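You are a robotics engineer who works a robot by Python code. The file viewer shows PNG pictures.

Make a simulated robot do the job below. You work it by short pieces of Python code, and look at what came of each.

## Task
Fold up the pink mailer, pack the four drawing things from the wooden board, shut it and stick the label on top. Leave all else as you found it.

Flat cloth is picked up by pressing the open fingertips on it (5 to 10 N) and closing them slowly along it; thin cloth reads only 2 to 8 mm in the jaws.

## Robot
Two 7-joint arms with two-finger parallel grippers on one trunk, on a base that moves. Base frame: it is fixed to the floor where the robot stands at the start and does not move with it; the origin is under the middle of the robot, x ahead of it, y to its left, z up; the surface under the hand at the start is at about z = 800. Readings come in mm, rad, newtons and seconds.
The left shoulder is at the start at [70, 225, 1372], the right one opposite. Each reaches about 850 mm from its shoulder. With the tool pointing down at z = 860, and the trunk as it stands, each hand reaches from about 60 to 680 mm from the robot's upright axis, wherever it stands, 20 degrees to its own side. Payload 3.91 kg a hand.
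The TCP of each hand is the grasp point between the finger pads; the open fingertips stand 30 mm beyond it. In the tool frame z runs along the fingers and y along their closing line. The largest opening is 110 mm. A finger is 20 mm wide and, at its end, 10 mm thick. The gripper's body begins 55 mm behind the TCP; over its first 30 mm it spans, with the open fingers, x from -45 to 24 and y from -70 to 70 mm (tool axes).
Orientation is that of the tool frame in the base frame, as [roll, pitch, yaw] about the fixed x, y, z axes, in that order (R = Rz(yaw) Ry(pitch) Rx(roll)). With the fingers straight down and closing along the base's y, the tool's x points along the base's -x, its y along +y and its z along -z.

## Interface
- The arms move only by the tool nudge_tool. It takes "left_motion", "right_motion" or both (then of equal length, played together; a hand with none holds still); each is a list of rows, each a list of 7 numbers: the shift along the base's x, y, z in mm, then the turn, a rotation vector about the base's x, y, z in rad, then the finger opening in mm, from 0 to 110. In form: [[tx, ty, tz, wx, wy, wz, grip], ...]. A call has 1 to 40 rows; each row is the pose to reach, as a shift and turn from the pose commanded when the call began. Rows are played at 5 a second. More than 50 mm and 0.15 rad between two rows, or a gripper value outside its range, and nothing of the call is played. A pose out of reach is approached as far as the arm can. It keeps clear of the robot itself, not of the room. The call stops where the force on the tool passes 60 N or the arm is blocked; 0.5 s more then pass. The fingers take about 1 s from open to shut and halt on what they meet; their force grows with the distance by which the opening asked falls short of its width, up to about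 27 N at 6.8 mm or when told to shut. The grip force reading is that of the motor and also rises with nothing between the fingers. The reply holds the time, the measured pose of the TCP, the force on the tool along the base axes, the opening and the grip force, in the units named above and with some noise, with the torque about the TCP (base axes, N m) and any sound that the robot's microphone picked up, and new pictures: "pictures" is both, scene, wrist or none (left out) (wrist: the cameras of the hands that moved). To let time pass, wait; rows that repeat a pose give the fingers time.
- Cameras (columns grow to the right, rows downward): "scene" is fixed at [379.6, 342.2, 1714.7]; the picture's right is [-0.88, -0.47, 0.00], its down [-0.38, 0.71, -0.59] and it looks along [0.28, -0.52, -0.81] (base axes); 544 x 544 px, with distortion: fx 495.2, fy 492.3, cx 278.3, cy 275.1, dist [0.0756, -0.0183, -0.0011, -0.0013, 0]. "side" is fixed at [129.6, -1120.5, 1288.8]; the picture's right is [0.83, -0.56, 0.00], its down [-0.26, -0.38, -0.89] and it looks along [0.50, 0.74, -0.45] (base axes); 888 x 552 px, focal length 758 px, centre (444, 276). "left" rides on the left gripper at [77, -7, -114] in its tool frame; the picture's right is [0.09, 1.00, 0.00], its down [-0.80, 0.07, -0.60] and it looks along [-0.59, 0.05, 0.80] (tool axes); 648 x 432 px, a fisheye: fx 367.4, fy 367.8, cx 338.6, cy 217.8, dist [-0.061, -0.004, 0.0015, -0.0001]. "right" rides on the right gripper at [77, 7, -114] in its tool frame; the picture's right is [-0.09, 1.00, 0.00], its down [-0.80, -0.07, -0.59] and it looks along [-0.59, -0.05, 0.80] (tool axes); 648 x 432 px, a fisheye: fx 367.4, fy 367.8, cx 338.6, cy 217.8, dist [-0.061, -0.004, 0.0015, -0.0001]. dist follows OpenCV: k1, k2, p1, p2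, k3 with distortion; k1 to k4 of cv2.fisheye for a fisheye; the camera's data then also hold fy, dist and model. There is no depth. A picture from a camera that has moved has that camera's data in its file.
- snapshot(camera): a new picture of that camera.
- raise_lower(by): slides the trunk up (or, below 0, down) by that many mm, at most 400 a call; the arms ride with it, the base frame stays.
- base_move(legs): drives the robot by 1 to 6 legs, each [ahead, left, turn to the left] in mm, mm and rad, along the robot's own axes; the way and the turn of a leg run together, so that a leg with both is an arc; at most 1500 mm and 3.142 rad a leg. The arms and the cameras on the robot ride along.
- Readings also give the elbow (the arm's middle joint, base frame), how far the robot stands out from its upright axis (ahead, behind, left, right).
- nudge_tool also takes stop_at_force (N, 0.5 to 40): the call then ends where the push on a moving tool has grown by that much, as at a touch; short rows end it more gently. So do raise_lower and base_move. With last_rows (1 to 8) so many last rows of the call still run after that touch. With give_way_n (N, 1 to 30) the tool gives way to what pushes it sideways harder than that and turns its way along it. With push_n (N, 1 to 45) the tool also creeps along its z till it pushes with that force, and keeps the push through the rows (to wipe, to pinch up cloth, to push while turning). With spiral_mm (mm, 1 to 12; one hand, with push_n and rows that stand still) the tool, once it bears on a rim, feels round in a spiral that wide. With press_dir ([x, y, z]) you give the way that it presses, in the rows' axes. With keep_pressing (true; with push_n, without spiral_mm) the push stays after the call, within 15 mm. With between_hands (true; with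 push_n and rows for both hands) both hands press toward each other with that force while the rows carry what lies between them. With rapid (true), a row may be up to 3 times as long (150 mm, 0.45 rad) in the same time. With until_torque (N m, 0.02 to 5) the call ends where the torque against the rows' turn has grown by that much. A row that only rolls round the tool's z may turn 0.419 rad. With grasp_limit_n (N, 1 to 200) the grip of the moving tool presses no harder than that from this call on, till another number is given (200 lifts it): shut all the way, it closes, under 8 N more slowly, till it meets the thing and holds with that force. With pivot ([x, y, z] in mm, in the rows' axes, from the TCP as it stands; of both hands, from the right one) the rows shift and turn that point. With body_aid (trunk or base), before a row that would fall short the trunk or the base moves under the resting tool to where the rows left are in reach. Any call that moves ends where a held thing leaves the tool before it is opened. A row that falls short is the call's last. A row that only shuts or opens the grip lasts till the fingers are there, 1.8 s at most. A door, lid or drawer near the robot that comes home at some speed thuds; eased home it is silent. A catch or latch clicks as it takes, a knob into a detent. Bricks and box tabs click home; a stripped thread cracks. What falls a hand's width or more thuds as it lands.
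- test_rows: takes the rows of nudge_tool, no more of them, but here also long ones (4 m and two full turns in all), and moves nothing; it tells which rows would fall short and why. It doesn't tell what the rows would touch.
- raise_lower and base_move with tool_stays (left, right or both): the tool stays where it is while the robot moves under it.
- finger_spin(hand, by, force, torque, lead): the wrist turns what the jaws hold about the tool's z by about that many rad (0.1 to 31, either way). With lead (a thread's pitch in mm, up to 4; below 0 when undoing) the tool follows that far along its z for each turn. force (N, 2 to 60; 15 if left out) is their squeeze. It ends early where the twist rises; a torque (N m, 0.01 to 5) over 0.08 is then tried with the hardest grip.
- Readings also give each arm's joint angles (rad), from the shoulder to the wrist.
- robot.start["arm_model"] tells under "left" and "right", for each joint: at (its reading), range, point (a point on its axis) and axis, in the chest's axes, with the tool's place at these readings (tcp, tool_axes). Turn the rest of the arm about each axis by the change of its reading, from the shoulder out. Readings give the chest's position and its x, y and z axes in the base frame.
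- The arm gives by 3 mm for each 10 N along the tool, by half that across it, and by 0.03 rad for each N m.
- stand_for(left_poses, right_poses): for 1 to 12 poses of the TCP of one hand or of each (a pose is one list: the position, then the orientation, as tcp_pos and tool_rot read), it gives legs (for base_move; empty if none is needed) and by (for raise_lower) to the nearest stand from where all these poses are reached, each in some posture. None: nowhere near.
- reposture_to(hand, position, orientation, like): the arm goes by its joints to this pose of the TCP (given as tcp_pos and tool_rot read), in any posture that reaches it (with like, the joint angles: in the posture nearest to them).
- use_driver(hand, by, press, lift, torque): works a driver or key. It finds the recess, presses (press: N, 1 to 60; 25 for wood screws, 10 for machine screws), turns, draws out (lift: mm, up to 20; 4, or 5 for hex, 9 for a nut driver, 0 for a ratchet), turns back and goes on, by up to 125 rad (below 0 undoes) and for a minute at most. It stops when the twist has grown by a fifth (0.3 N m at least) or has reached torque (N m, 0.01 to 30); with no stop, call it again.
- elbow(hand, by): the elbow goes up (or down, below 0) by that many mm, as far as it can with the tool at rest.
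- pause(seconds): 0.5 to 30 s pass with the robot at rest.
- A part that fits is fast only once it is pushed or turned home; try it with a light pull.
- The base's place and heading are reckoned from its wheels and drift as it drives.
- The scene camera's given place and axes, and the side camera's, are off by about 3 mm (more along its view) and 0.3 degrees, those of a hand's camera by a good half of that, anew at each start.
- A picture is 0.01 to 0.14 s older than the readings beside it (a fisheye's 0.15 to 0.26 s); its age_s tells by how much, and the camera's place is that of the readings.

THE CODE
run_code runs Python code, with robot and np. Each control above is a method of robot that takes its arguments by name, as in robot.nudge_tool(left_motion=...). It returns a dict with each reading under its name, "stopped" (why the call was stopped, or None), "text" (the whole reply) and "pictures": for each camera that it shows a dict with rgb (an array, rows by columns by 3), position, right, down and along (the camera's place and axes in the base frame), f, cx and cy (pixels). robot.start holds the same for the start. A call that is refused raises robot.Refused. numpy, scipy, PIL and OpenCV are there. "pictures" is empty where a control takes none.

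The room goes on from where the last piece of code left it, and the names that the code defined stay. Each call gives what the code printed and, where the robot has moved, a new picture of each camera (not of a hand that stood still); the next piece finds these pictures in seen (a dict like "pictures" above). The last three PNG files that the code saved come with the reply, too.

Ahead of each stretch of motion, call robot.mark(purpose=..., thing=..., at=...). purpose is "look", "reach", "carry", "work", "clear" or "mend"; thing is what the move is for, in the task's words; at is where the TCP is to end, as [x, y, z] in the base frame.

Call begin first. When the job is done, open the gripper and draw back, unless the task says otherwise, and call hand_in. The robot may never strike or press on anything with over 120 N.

Request:
begin()

```text
The code runs in /workdir/runs/start0.
time: 0.0
left_tcp_pos: [407.4, 176.4, 910.6]
left_tool_rot: [3.141, -0.001, 3.141]
left_contact_force: [0.9, 0.1, -0.3]
left_ft_torque: [0.04, 0.02, -0.01]
left_opening: 110.2
left_grasp_force: 0.1
left_joint angles: [-0.138, -0.04, -0.04, 1.845, -0.321, -1.714, 0.353]
left_elbow: [47.7, 210.2, 1069.2]
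right_tcp_pos: [384.3, -222.0, 1028.9]
right_tool_rot: [3.139, -0.001, 3.139]
right_contact_force: [-0.7, -0.3, -0.3]
right_ft_torque: [-0.02, 0.01, 0.01]
right_opening: 109.7
right_grasp_force: 0.0
right_joint angles: [1.326, 1.011, -1.557, 2.072, -1.461, -0.208, 2.621]
right_elbow: [239.6, -467.0, 1330.8]
trunk travel left (down, up): [-867.0, 73.0]
robot x, y, heading: [0.0, -1.8, -0.003]
stands out: [456.0, 265.0, 281.0, 535.0]
chest position: [3.4, -1.5, 1371.4]
chest axes: [[1.0, 0.0, -0.0031], [0.0, 1.0, 0.0008], [0.0031, -0.0008, 1.0]]
at 0 s; pictures: scene, right, left, side
```

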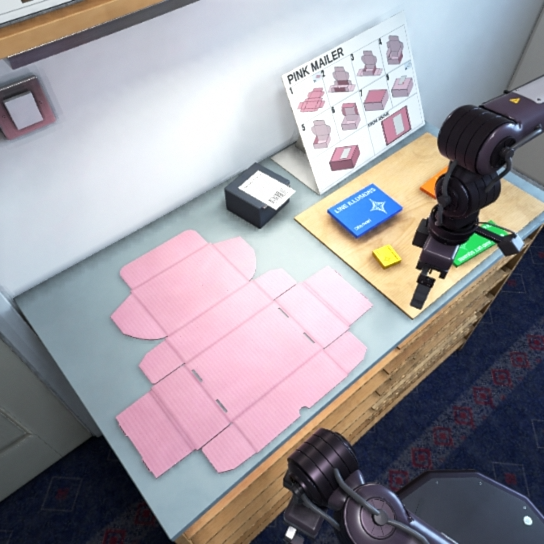

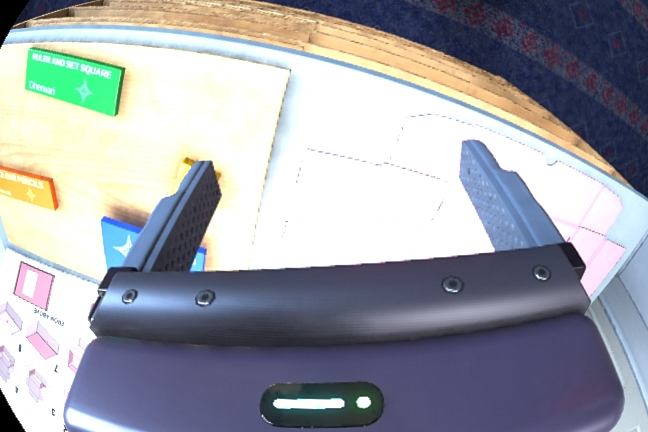

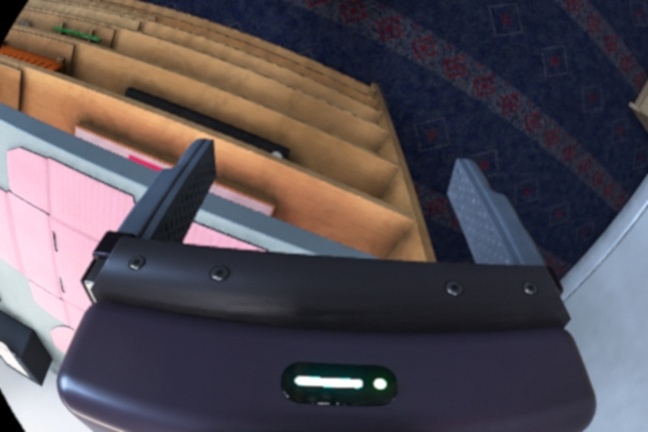

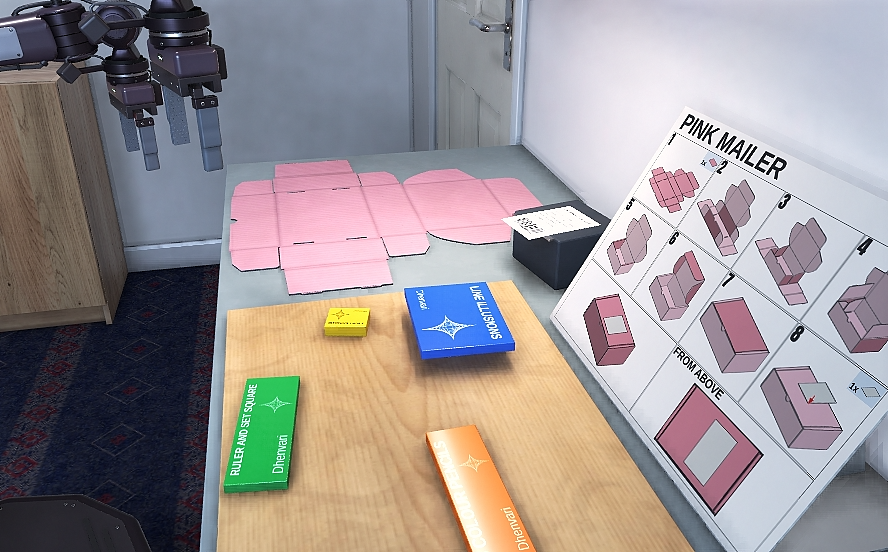

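```python
import numpy as np, cv2, json
from PIL import Image
S=robot.start
print(S.keys())
for k,v in S['pictures'].items():
    print(k,{a:(b if a!='rgb' else b.shape) for a,b in v.items()})
print(S['arm_model'])
def save(img,name,box=None,sc=3):
    im=Image.fromarray(img)
    if box: im=im.crop(box)
    im=im.resize((int(im.width*sc),int(im.height*sc)),Image.LANCZOS)
    im.save(name)
P=S['pictures']
save(P['scene']['rgb'],'a.png',(90,200,400,500),4)
save(P['side']['rgb'],'b.png',(540,90,888,552),3)
save(P['scene']['rgb'],'c.png',(260,0,440,200),6)
```

```text
dict_keys(['stopped', 'text', 'time', 'left_tcp_pos', 'left_tool_rot', 'left_contact_force', 'left_ft_torque', 'left_opening', 'left_grasp_force', 'left_joint angles', 'left_elbow', 'right_tcp_pos', 'right_tool_rot', 'right_contact_force', 'right_ft_torque', 'right_opening', 'right_grasp_force', 'right_joint angles', 'right_elbow', 'trunk travel left (down, up)', 'robot x, y, heading', 'stands out', 'chest position', 'chest axes', 'pictures', 'arm_model'])
scene {'position': array([ 379.6,  342.2, 1714.7]), 'right': array([-0.8817, -0.4718,  0.    ]), 'down': array([-0.382 ,  0.7139, -0.5869]), 'along': array([ 0.2769, -0.5174, -0.8097]), 'f': 495.2, 'cx': 278.3, 'cy': 275.1, 'fy': 492.3, 'dist': array([ 0.0756, -0.0183, -0.0011, -0.0013,  0.    ]), 'model': 'radial', 'age_s': 0.131, 'rgb': (544, 544, 3)}
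right {'position': array([ 307.1, -216.3, 1144.8]), 'right': array([8.700e-02, 9.962e-01, 3.000e-04]), 'down': array([ 0.802 , -0.0703,  0.5932]), 'along': array([ 0.591 , -0.0514, -0.805 ]), 'f': 367.4, 'cx': 338.6, 'cy': 217.8, 'fy': 367.8, 'dist': array([-0.061 , -0.004 ,  0.0015, -0.0001]), 'model': 'fisheye', 'age_s': 0.219, 'rgb': (432, 648, 3)}
left {'position': array([ 330.5,  170.3, 1024.9]), 'right': array([-8.750e-02,  9.961e-01,  6.000e-04]), 'down': array([0.8017, 0.0701, 0.5935]), 'along': array([ 0.5912,  0.0524, -0.8048]), 'f': 367.4, 'cx': 338.6, 'cy': 217.8, 'fy': 367.8, 'dist': array([-0.061 , -0.004 ,  0.0015, -0.0001]), 'model': 'fisheye', 'age_s': 0.231, 'rgb': (432, 648, 3)}
side {'position': array([  129.6, -1120.5,  1288.8]), 'right': array([ 0.8253, -0.5647,  0.    ]), 'down': array([-0.2567, -0.3752, -0.8907]), 'along': array([ 0.503 ,  0.7351, -0.4546]), 'f': 758.3, 'cx': 444.0, 'cy': 276.0, 'age_s': 0.115, 'rgb': (552, 888, 3)}
{'left': {'at': [-0.13788, -0.03962, -0.04084, 1.84481, -0.32044, -1.71374, 0.35238], 'range': [[-1.15192, 2.96706], [-0.40143, 2.56563], [-2.56563, 2.56563], [0.03491, 2.51327], [-1.46608, 1.46608], [-2.00713, 2.00713], [-3.00197, 3.00197]], 'point': [[65.8, 156.2, 0.3], [65.8, 226.2, 0.2], [53.7, 222.5, -88.9], [45.3, 213.2, -299.5], [330.2, 204.1, -279.3], [399.8, 178.5, -268.2], [400.1, 178.4, -323.2]], 'axis': [[0.0, -1.0, 0.0008], [0.9909, -0.0001, -0.1343], [0.1342, 0.0405, 0.9901], [-0.0351, -0.9983, 0.0456], [-0.1388, 0.05, 0.9891], [-0.3452, -0.9385, -0.001], [-0.0052, 0.0009, 1.0]], 'slides': [False, False, False, False, False, False, False], 'tcp': [400.8, 178.3, -458.2], 'tool_axes': [[-1.0, -0.0001, -0.0052], [0.0, 1.0, -0.0009], [0.0052, -0.0009, -1.0]]}, 'right': {'at': [1.32645, 1.01107, -1.55753, 2.0724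, -1.46049, -0.20717, 2.62061], 'range': [[-1.15192, 2.96706], [-0.40143, 2.56563], [-2.56563, 2.56563], [0.03491, 2.51327], [-1.46608, 1.46608], [-2.00713, 2.00713], [-3.00197, 3.00197]], 'point': [[65.8, -153.8, 0.5], [65.8, -223.8, 0.6], [112.2, -300.1, -10.8], [237.0, -467.5, -41.1], [389.7, -228.5, -75.3], [376.7, -220.8, -148.8], [376.9, -220.8, -203.8]], 'axis': [[0.0, -1.0, 0.0008], [-0.239, -0.0008, -0.971], [0.5156, -0.8475, -0.1262], [0.2281, -0.0062, 0.9736], [0.8492, -0.4879, -0.2021], [0.4985, 0.8669, 0.0018], [0.0042, -0.0003, -1.0]], 'slides': [False, False, False, False, False, False, False], 'tcp': [377.4, -220.9, -338.8], 'tool_axes': [[-1.0, 0.001, -0.0042], [0.001, 1.0, -0.0003], [0.0042, -0.0003, -1.0]]}}
at 0 s; pictures: a.png, b.png, c.png
```

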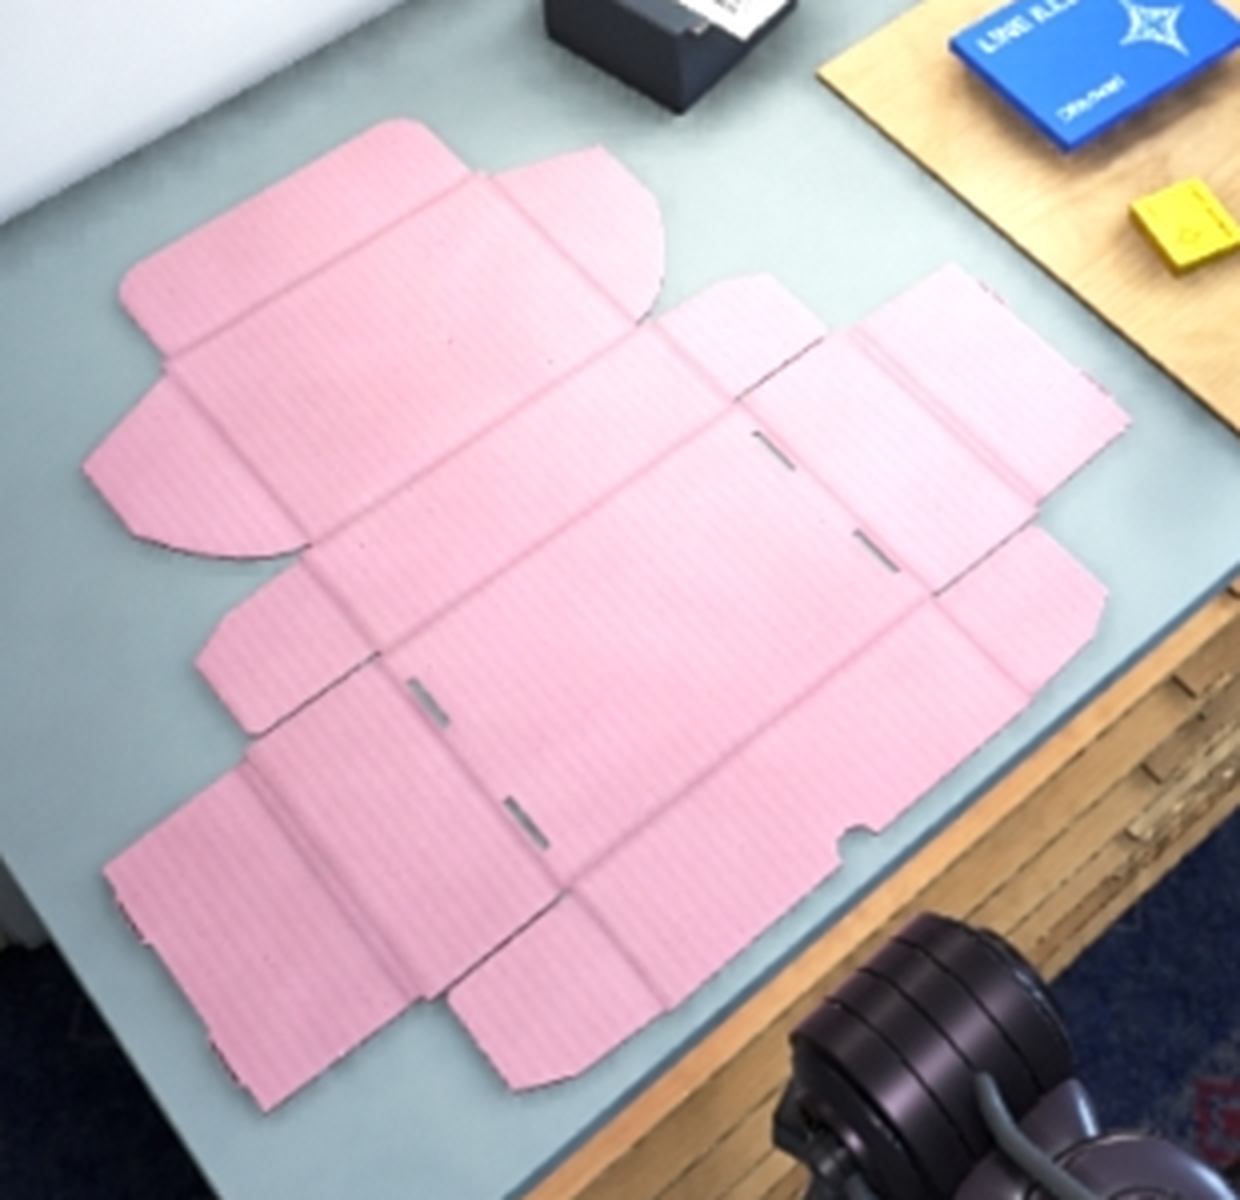

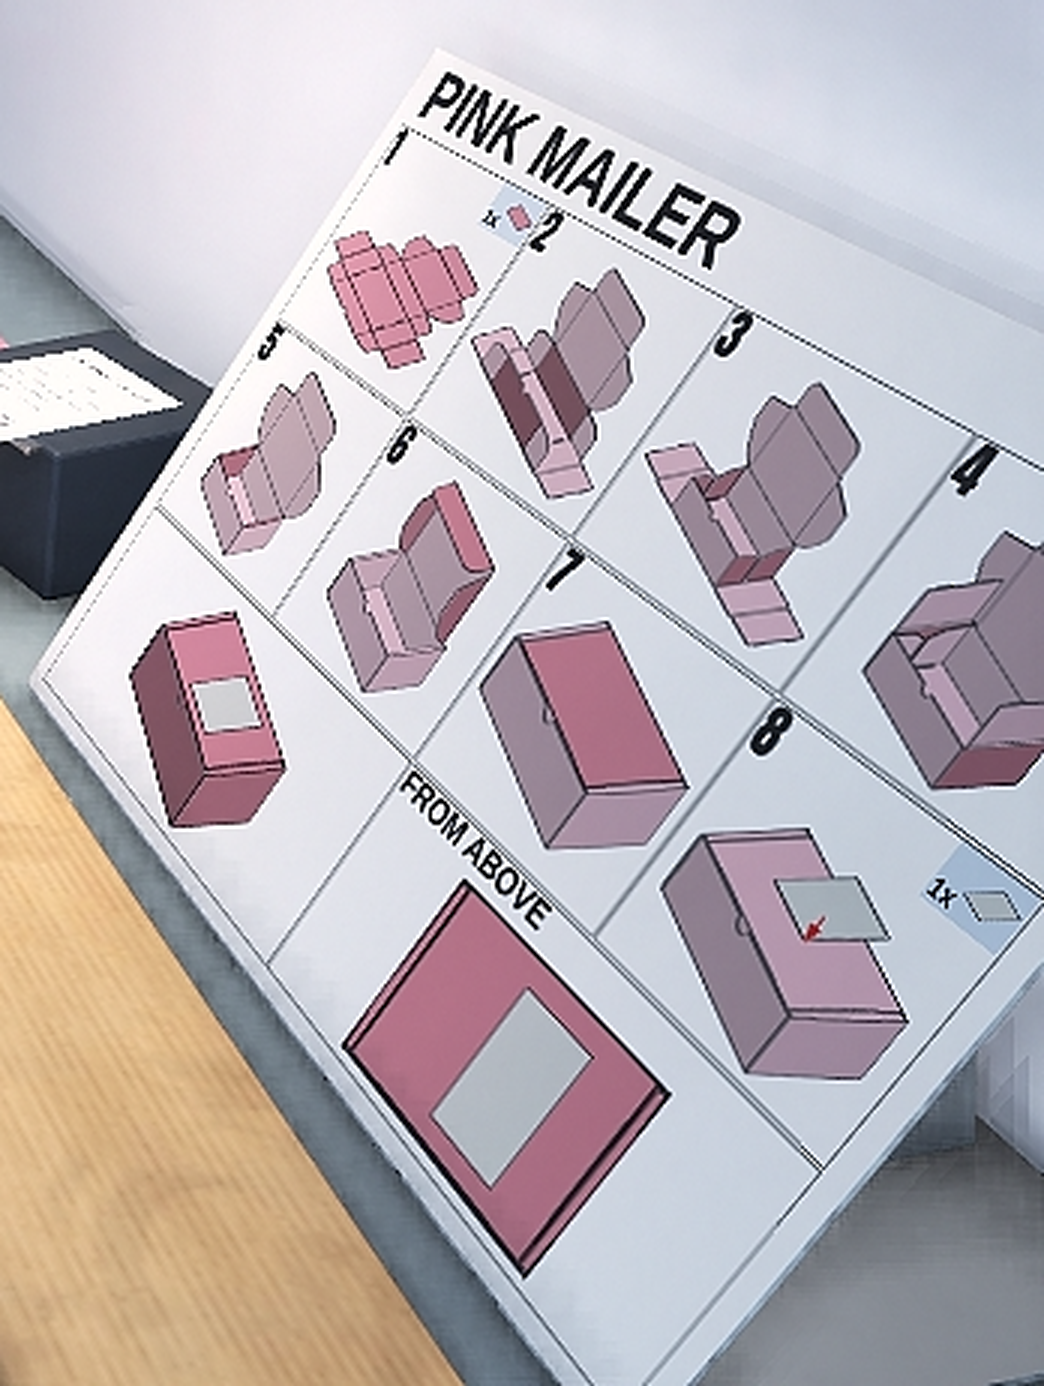

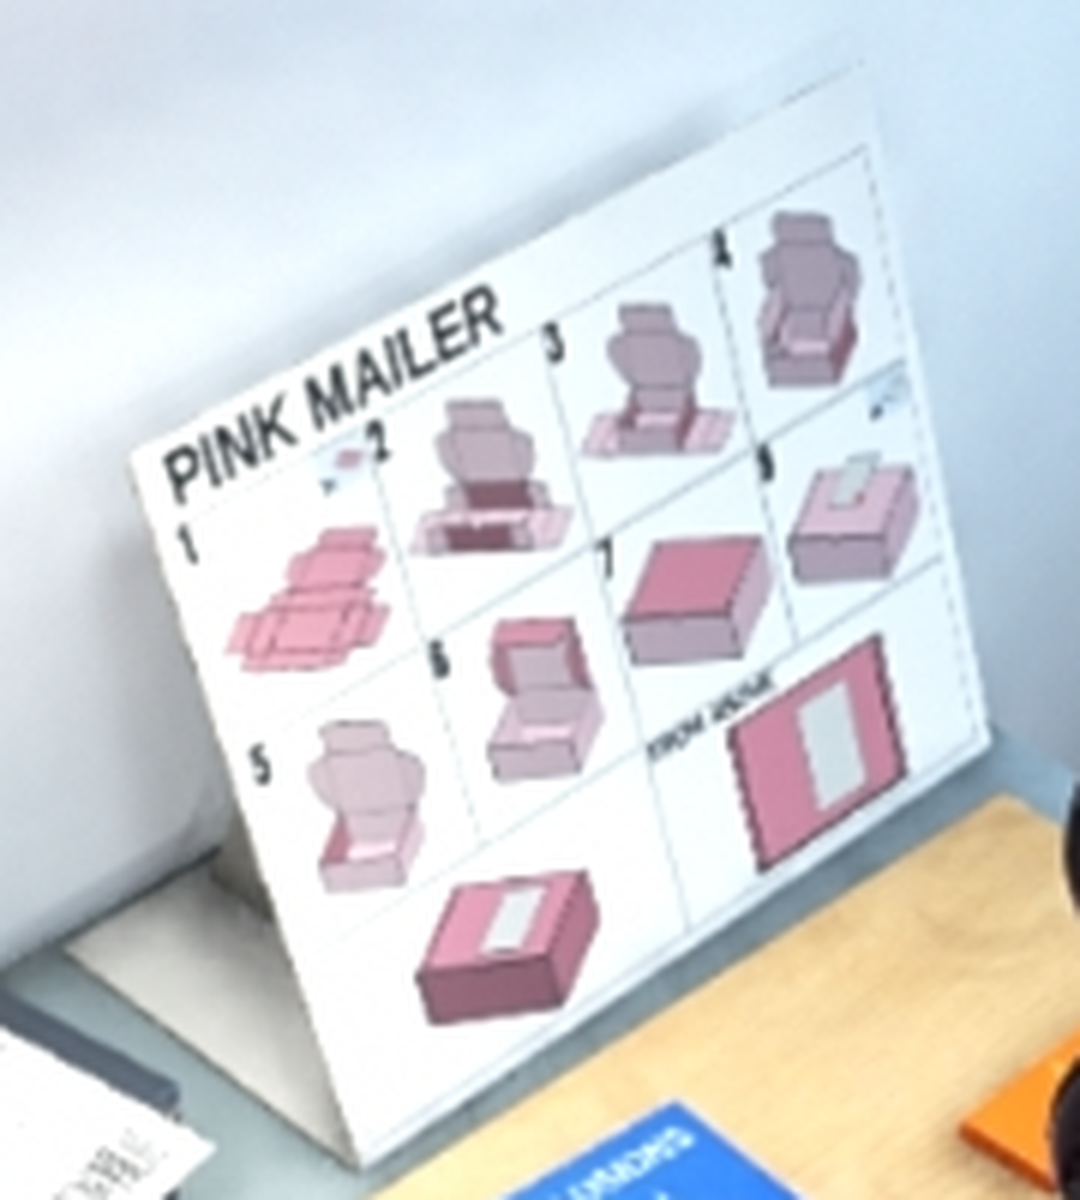

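```python
from scipy.spatial.transform import Rotation as Rot
from PIL import ImageDraw
def camR(c): return np.array([c['right'],c['down'],c['along']],float)
def proj(c,X):
    X=np.atleast_2d(np.asarray(X,float)); q=(X-np.array(c['position']))@camR(c).T
    x=q[:,0]/q[:,2]; y=q[:,1]/q[:,2]
    m=c.get('model'); fy=c.get('fy',c['f'])
    if m=='radial':
        k1,k2,p1,p2,k3=c['dist']; r2=x*x+y*y; g=1+k1*r2+k2*r2**2+k3*r2**3
        xd=x*g+2*p1*x*y+p2*(r2+2*x*x); yd=y*g+p1*(r2+2*y*y)+2*p2*x*y
    elif m=='fisheye':
        rr=np.hypot(q[:,0],q[:,1]); th=np.arctan2(rr,q[:,2]); k=c['dist']
        td=th*(1+k[0]*th**2+k[1]*th**4+k[2]*th**6+k[3]*th**8)
        xd=td*q[:,0]/np.maximum(rr,1e-9); yd=td*q[:,1]/np.maximum(rr,1e-9)
    else: xd,yd=x,y
    return np.stack([c['f']*xd+c['cx'],fy*yd+c['cy']],1)
def ray(c,uv):
    uv=np.atleast_2d(np.asarray(uv,float)); m=c.get('model'); fy=c.get('fy',c['f'])
    K=np.array([[c['f'],0,c['cx']],[0,fy,c['cy']],[0,0,1]])
    if m=='radial': n=cv2.undistortPoints(uv[:,None,:],K,np.array(c['dist']))[:,0]; d=np.c_[n,np.ones(len(n))]
    elif m=='fisheye':
        xd=(uv[:,0]-c['cx'])/c['f']; yd=(uv[:,1]-c['cy'])/fy; td=np.hypot(xd,yd); th=td.copy(); k=c['dist']
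        for _ in range(30): th=td/(1+k[0]*th**2+k[1]*th**4+k[2]*th**6+k[3]*th**8)
        d=np.c_[np.sin(th)*xd/td,np.sin(th)*yd/td,np.cos(th)]
    else: d=np.c_[(uv[:,0]-c['cx'])/c['f'],(uv[:,1]-c['cy'])/fy,np.ones(len(uv))]
    d=d@camR(c); return d/np.linalg.norm(d,axis=1)[:,None]
def onz(c,uv,z):
    d=ray(c,uv); p=np.array(c['position']); return p+d*((z-p[2])/d[:,2])[:,None]
def tri(*obs):
    A=np.zeros((3,3));b=np.zeros(3);L=[]
    for c,uv in obs:
        d=ray(c,uv)[0]; M=np.eye(3)-np.outer(d,d); A+=M; b+=M@np.array(c['position']); L.append((M,np.array(c['position'])))
    X=np.linalg.solve(A,b); return X,[float(np.linalg.norm(M@(X-p))) for M,p in L]
def ortho(c,z,xr,yr,s=2,name=None,grid=50):
    # picture: up=+x, left=+y
    H=int((xr[1]-xr[0])*s); W=int((yr[1]-yr[0])*s)
    xs=xr[1]-(np.arange(H)+.5)/s; ys=yr[1]-(np.arange(W)+.5)/s
    X=np.stack(list(np.meshgrid(xs,ys,indexing='ij'))+[np.full((H,W),z)],-1).reshape(-1,3)
    uv=proj(c,X).reshape(H,W,2).astype(np.float32)
    im=cv2.remap(c['rgb'],uv[...,0],uv[...,1],cv2.INTER_CUBIC)
    if name:
        I=Image.fromarray(im); D=ImageDraw.Draw(I)
        if grid:
            for x in range(int(np.ceil(xr[0]/grid))*grid,int(xr[1])+1,grid):
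                for y in range(int(np.ceil(yr[0]/grid))*grid,int(yr[1])+1,grid):
                    u,v=(yr[1]-y)*s,(xr[1]-x)*s; D.line([u-4,v,u+4,v],fill=(0,0,0)); D.line([u,v-4,u,v+4],fill=(0,0,0))
                D.text((2,(xr[1]-x)*s),str(x),fill=(255,0,0))
            for y in range(int(np.ceil(yr[0]/grid))*grid,int(yr[1])+1,grid): D.text(((yr[1]-y)*s,2),str(y),fill=(255,0,0))
        I.save(name)
    return im
def avg(cam,n=6):
    ims=[]
    for i in range(n):
        r=robot.snapshot(camera=cam); c=r['pictures'][cam]; ims.append(c['rgb'].astype(float))
    c=dict(c); c['rgb']=np.clip(np.mean(ims,0)+.5,0,255).astype(np.uint8); return c
sc0=avg('scene'); sd0=avg('side')
ortho(sc0,800,(250,1050),(-900,500),1.1,'a.png')
ortho(sd0,800,(250,1050),(-900,500),1.1,'b.png')
save(sd0['rgb'],'c.png',(210,130,630,320),3.5)
```

```text
at 0 s; pictures: a.png, b.png, c.png
```

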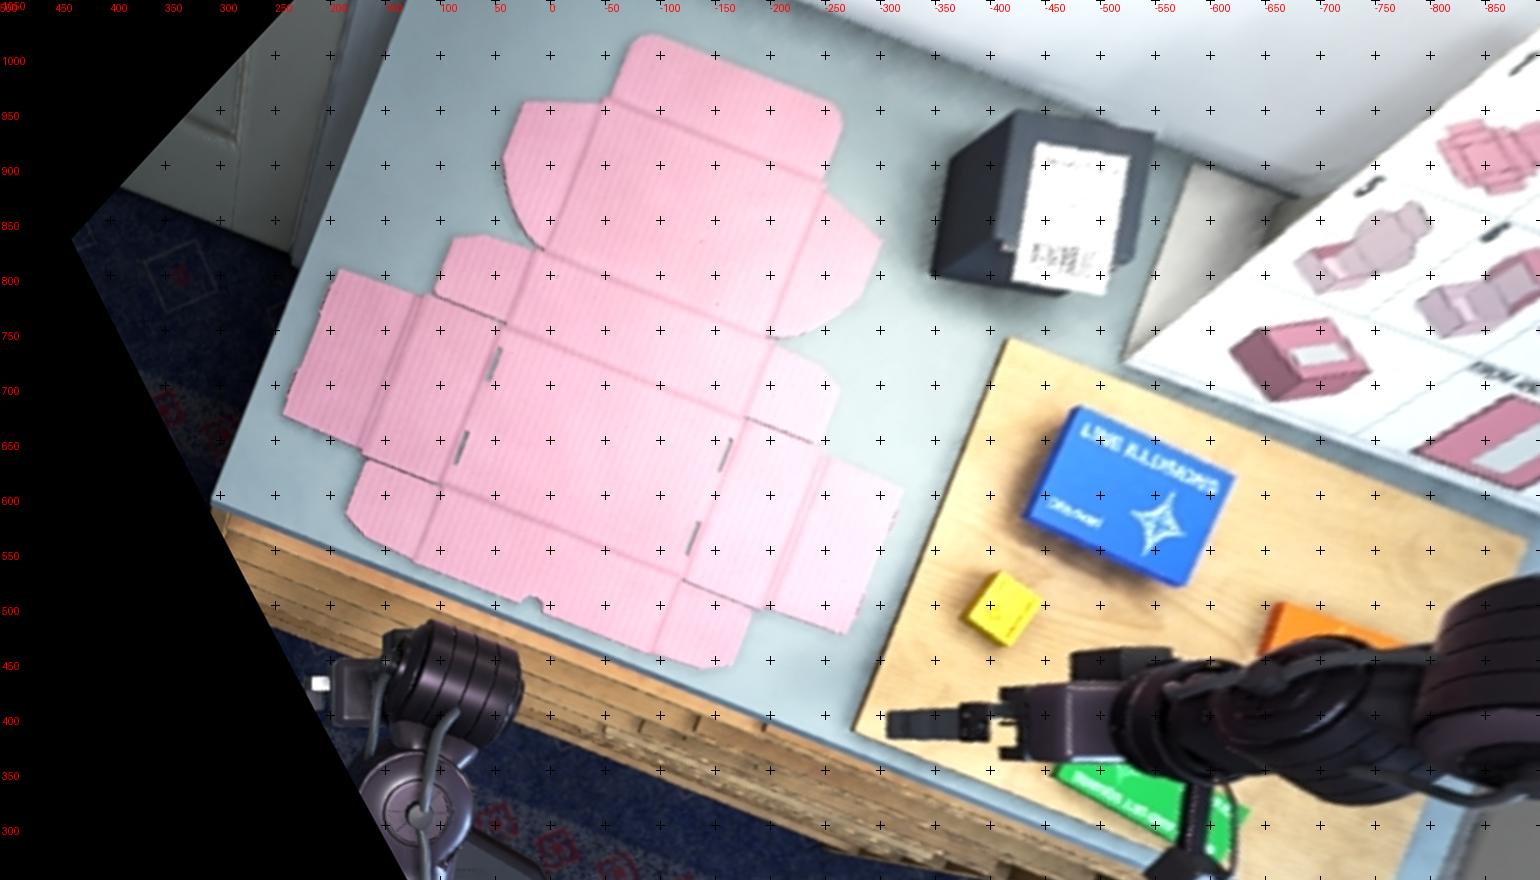

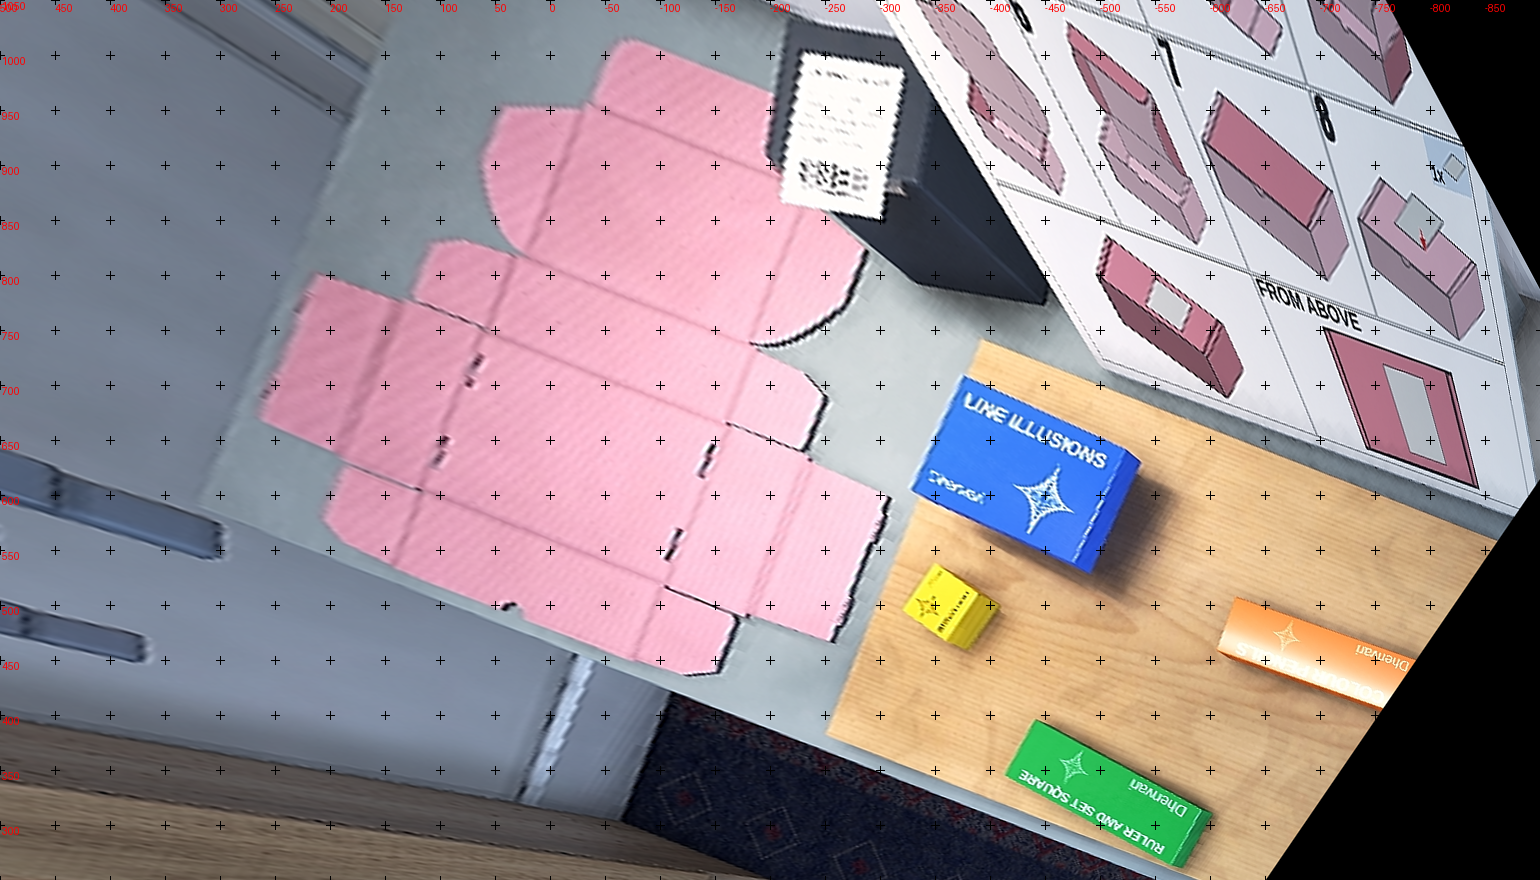

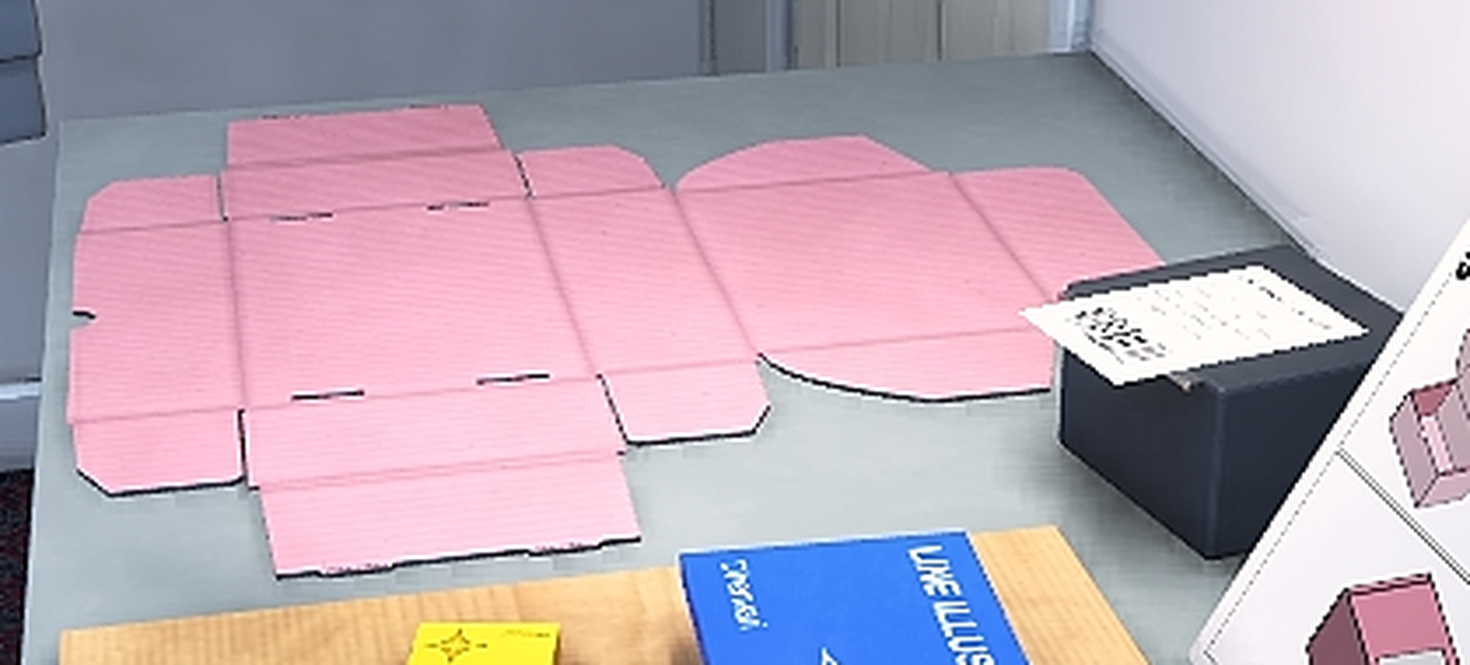

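```python
L0=avg('left'); R0=avg('right')
th=np.radians(-22.0)
def orthoF(c,z,o,th,ur,vr,s=2,name=None,grid=50,ret=False):
    H=int((ur[1]-ur[0])*s); W=int((vr[1]-vr[0])*s)
    us=ur[1]-(np.arange(H)+.5)/s; vs=vr[1]-(np.arange(W)+.5)/s
    U,V=np.meshgrid(us,vs,indexing='ij')
    X=np.stack([o[0]+U*np.cos(th)-V*np.sin(th),o[1]+U*np.sin(th)+V*np.cos(th),np.full((H,W),z)],-1).reshape(-1,3)
    uv=proj(c,X).reshape(H,W,2).astype(np.float32)
    im=cv2.remap(c['rgb'],uv[...,0],uv[...,1],cv2.INTER_CUBIC)
    if name:
        I=Image.fromarray(im); D=ImageDraw.Draw(I)
        if grid:
            for x in range(int(np.ceil(ur[0]/grid))*grid,int(ur[1])+1,grid):
                for y in range(int(np.ceil(vr[0]/grid))*grid,int(vr[1])+1,grid):
                    u,v=(vr[1]-y)*s,(ur[1]-x)*s; D.line([u-4,v,u+4,v],fill=(0,0,0)); D.line([u,v-4,u,v+4],fill=(0,0,0))
                D.text((2,(ur[1]-x)*s),str(x),fill=(255,0,0))
            for y in range(int(np.ceil(vr[0]/grid))*grid,int(vr[1])+1,grid): D.text(((vr[1]-y)*s,2),str(y),fill=(255,0,0))
        I.save(name)
    if ret: return im
o=(635,-10)
orthoF(sc0,805,o,th,(-200,420),(-320,320),2.2,'a.png')
orthoF(R0,805,o,th,(-250,150),(-700,320),1.5,'b.png')
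orthoF(L0,805,o,th,(-250,150),(-400,350),1.8,'c.png')
```

```text
at 0 s; pictures: a.png, b.png, c.png
```

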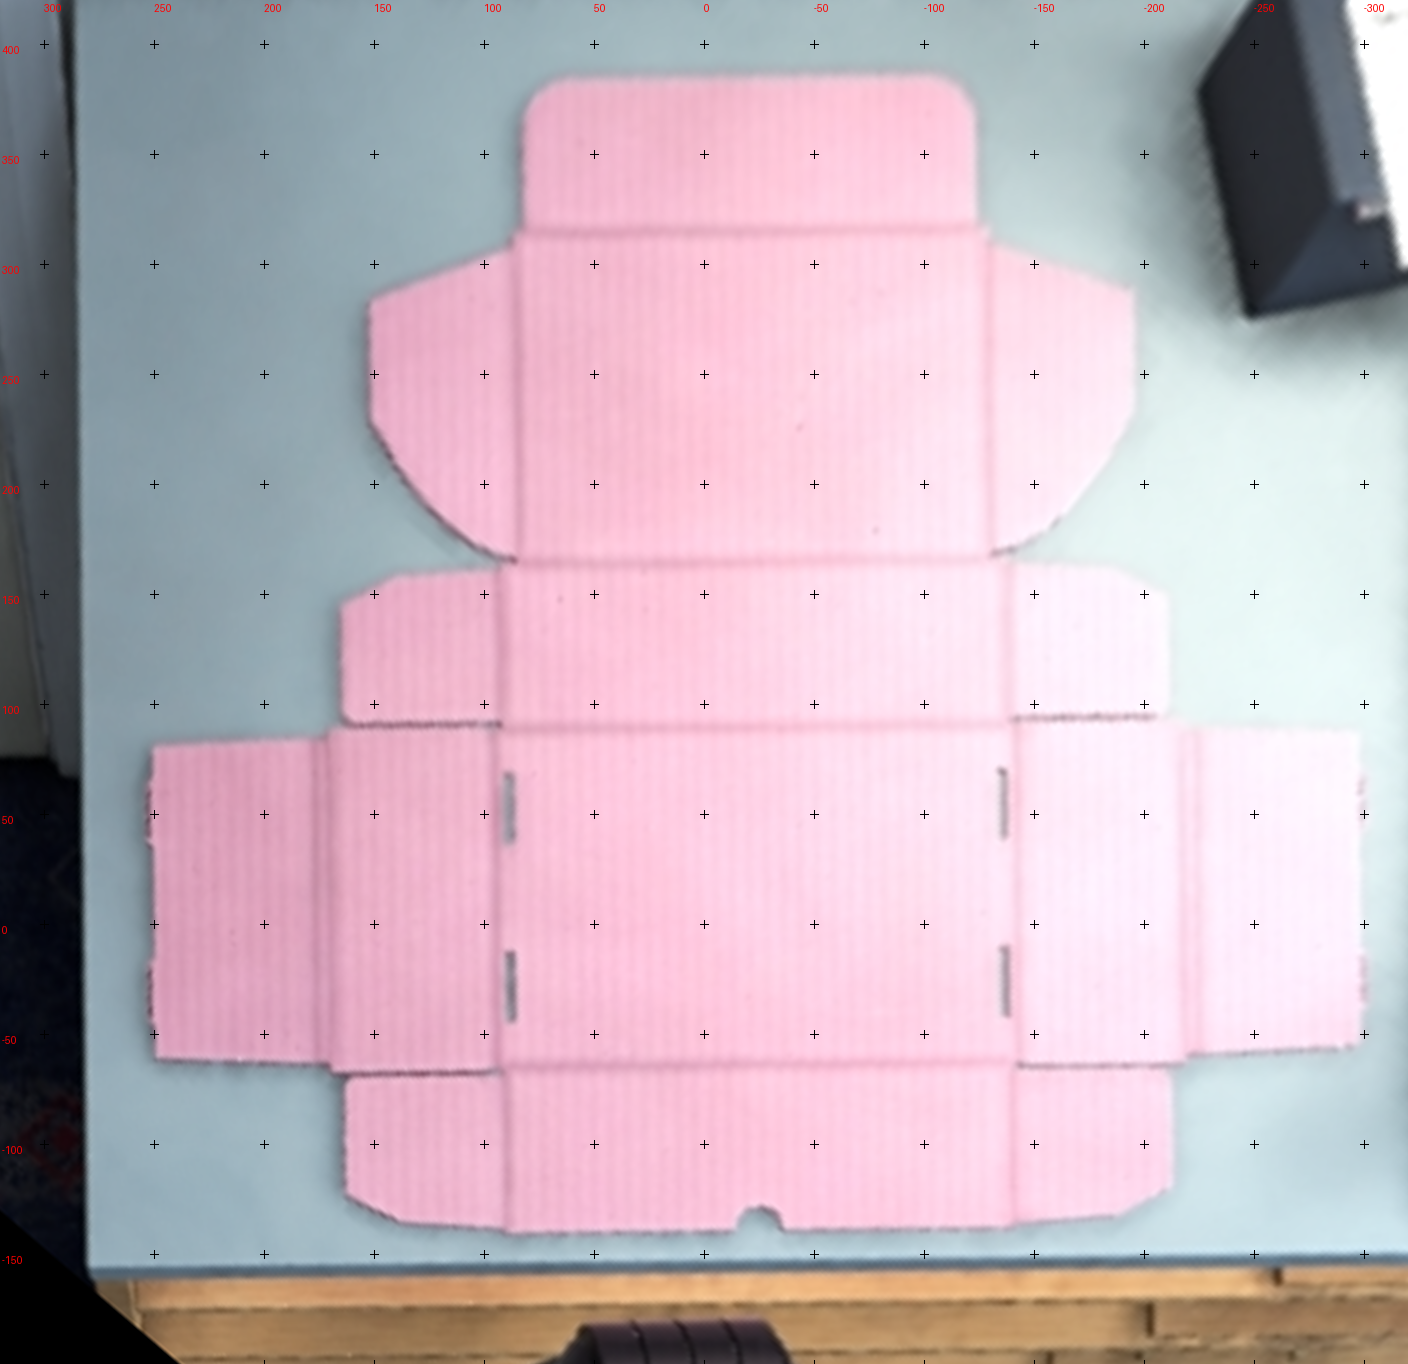

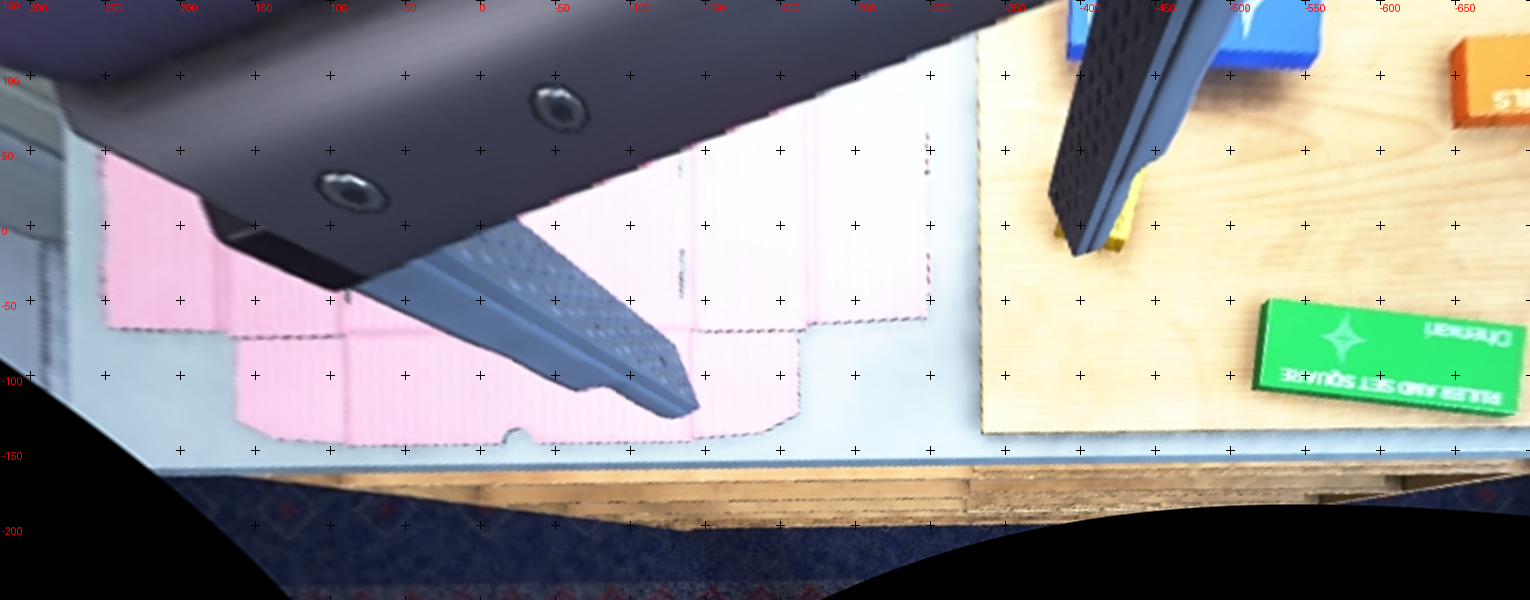

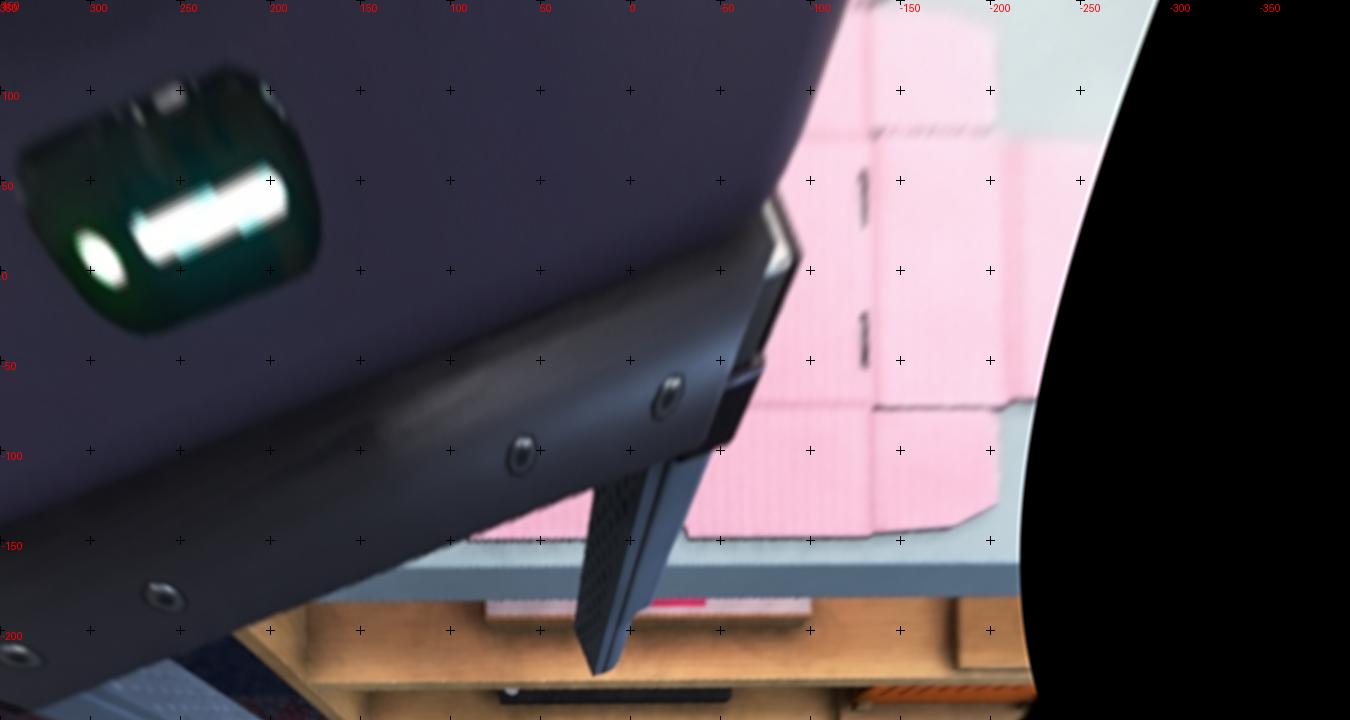

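```python
save(sd0['rgb'],'a.png',(30,0,260,190),6)
save(sd0['rgb'],'b.png',(200,190,640,552),3.3)
save(sc0['rgb'],'c.png',(210,130,544,330),4.5)
```

```text
at 0 s; pictures: a.png, b.png, c.png
```

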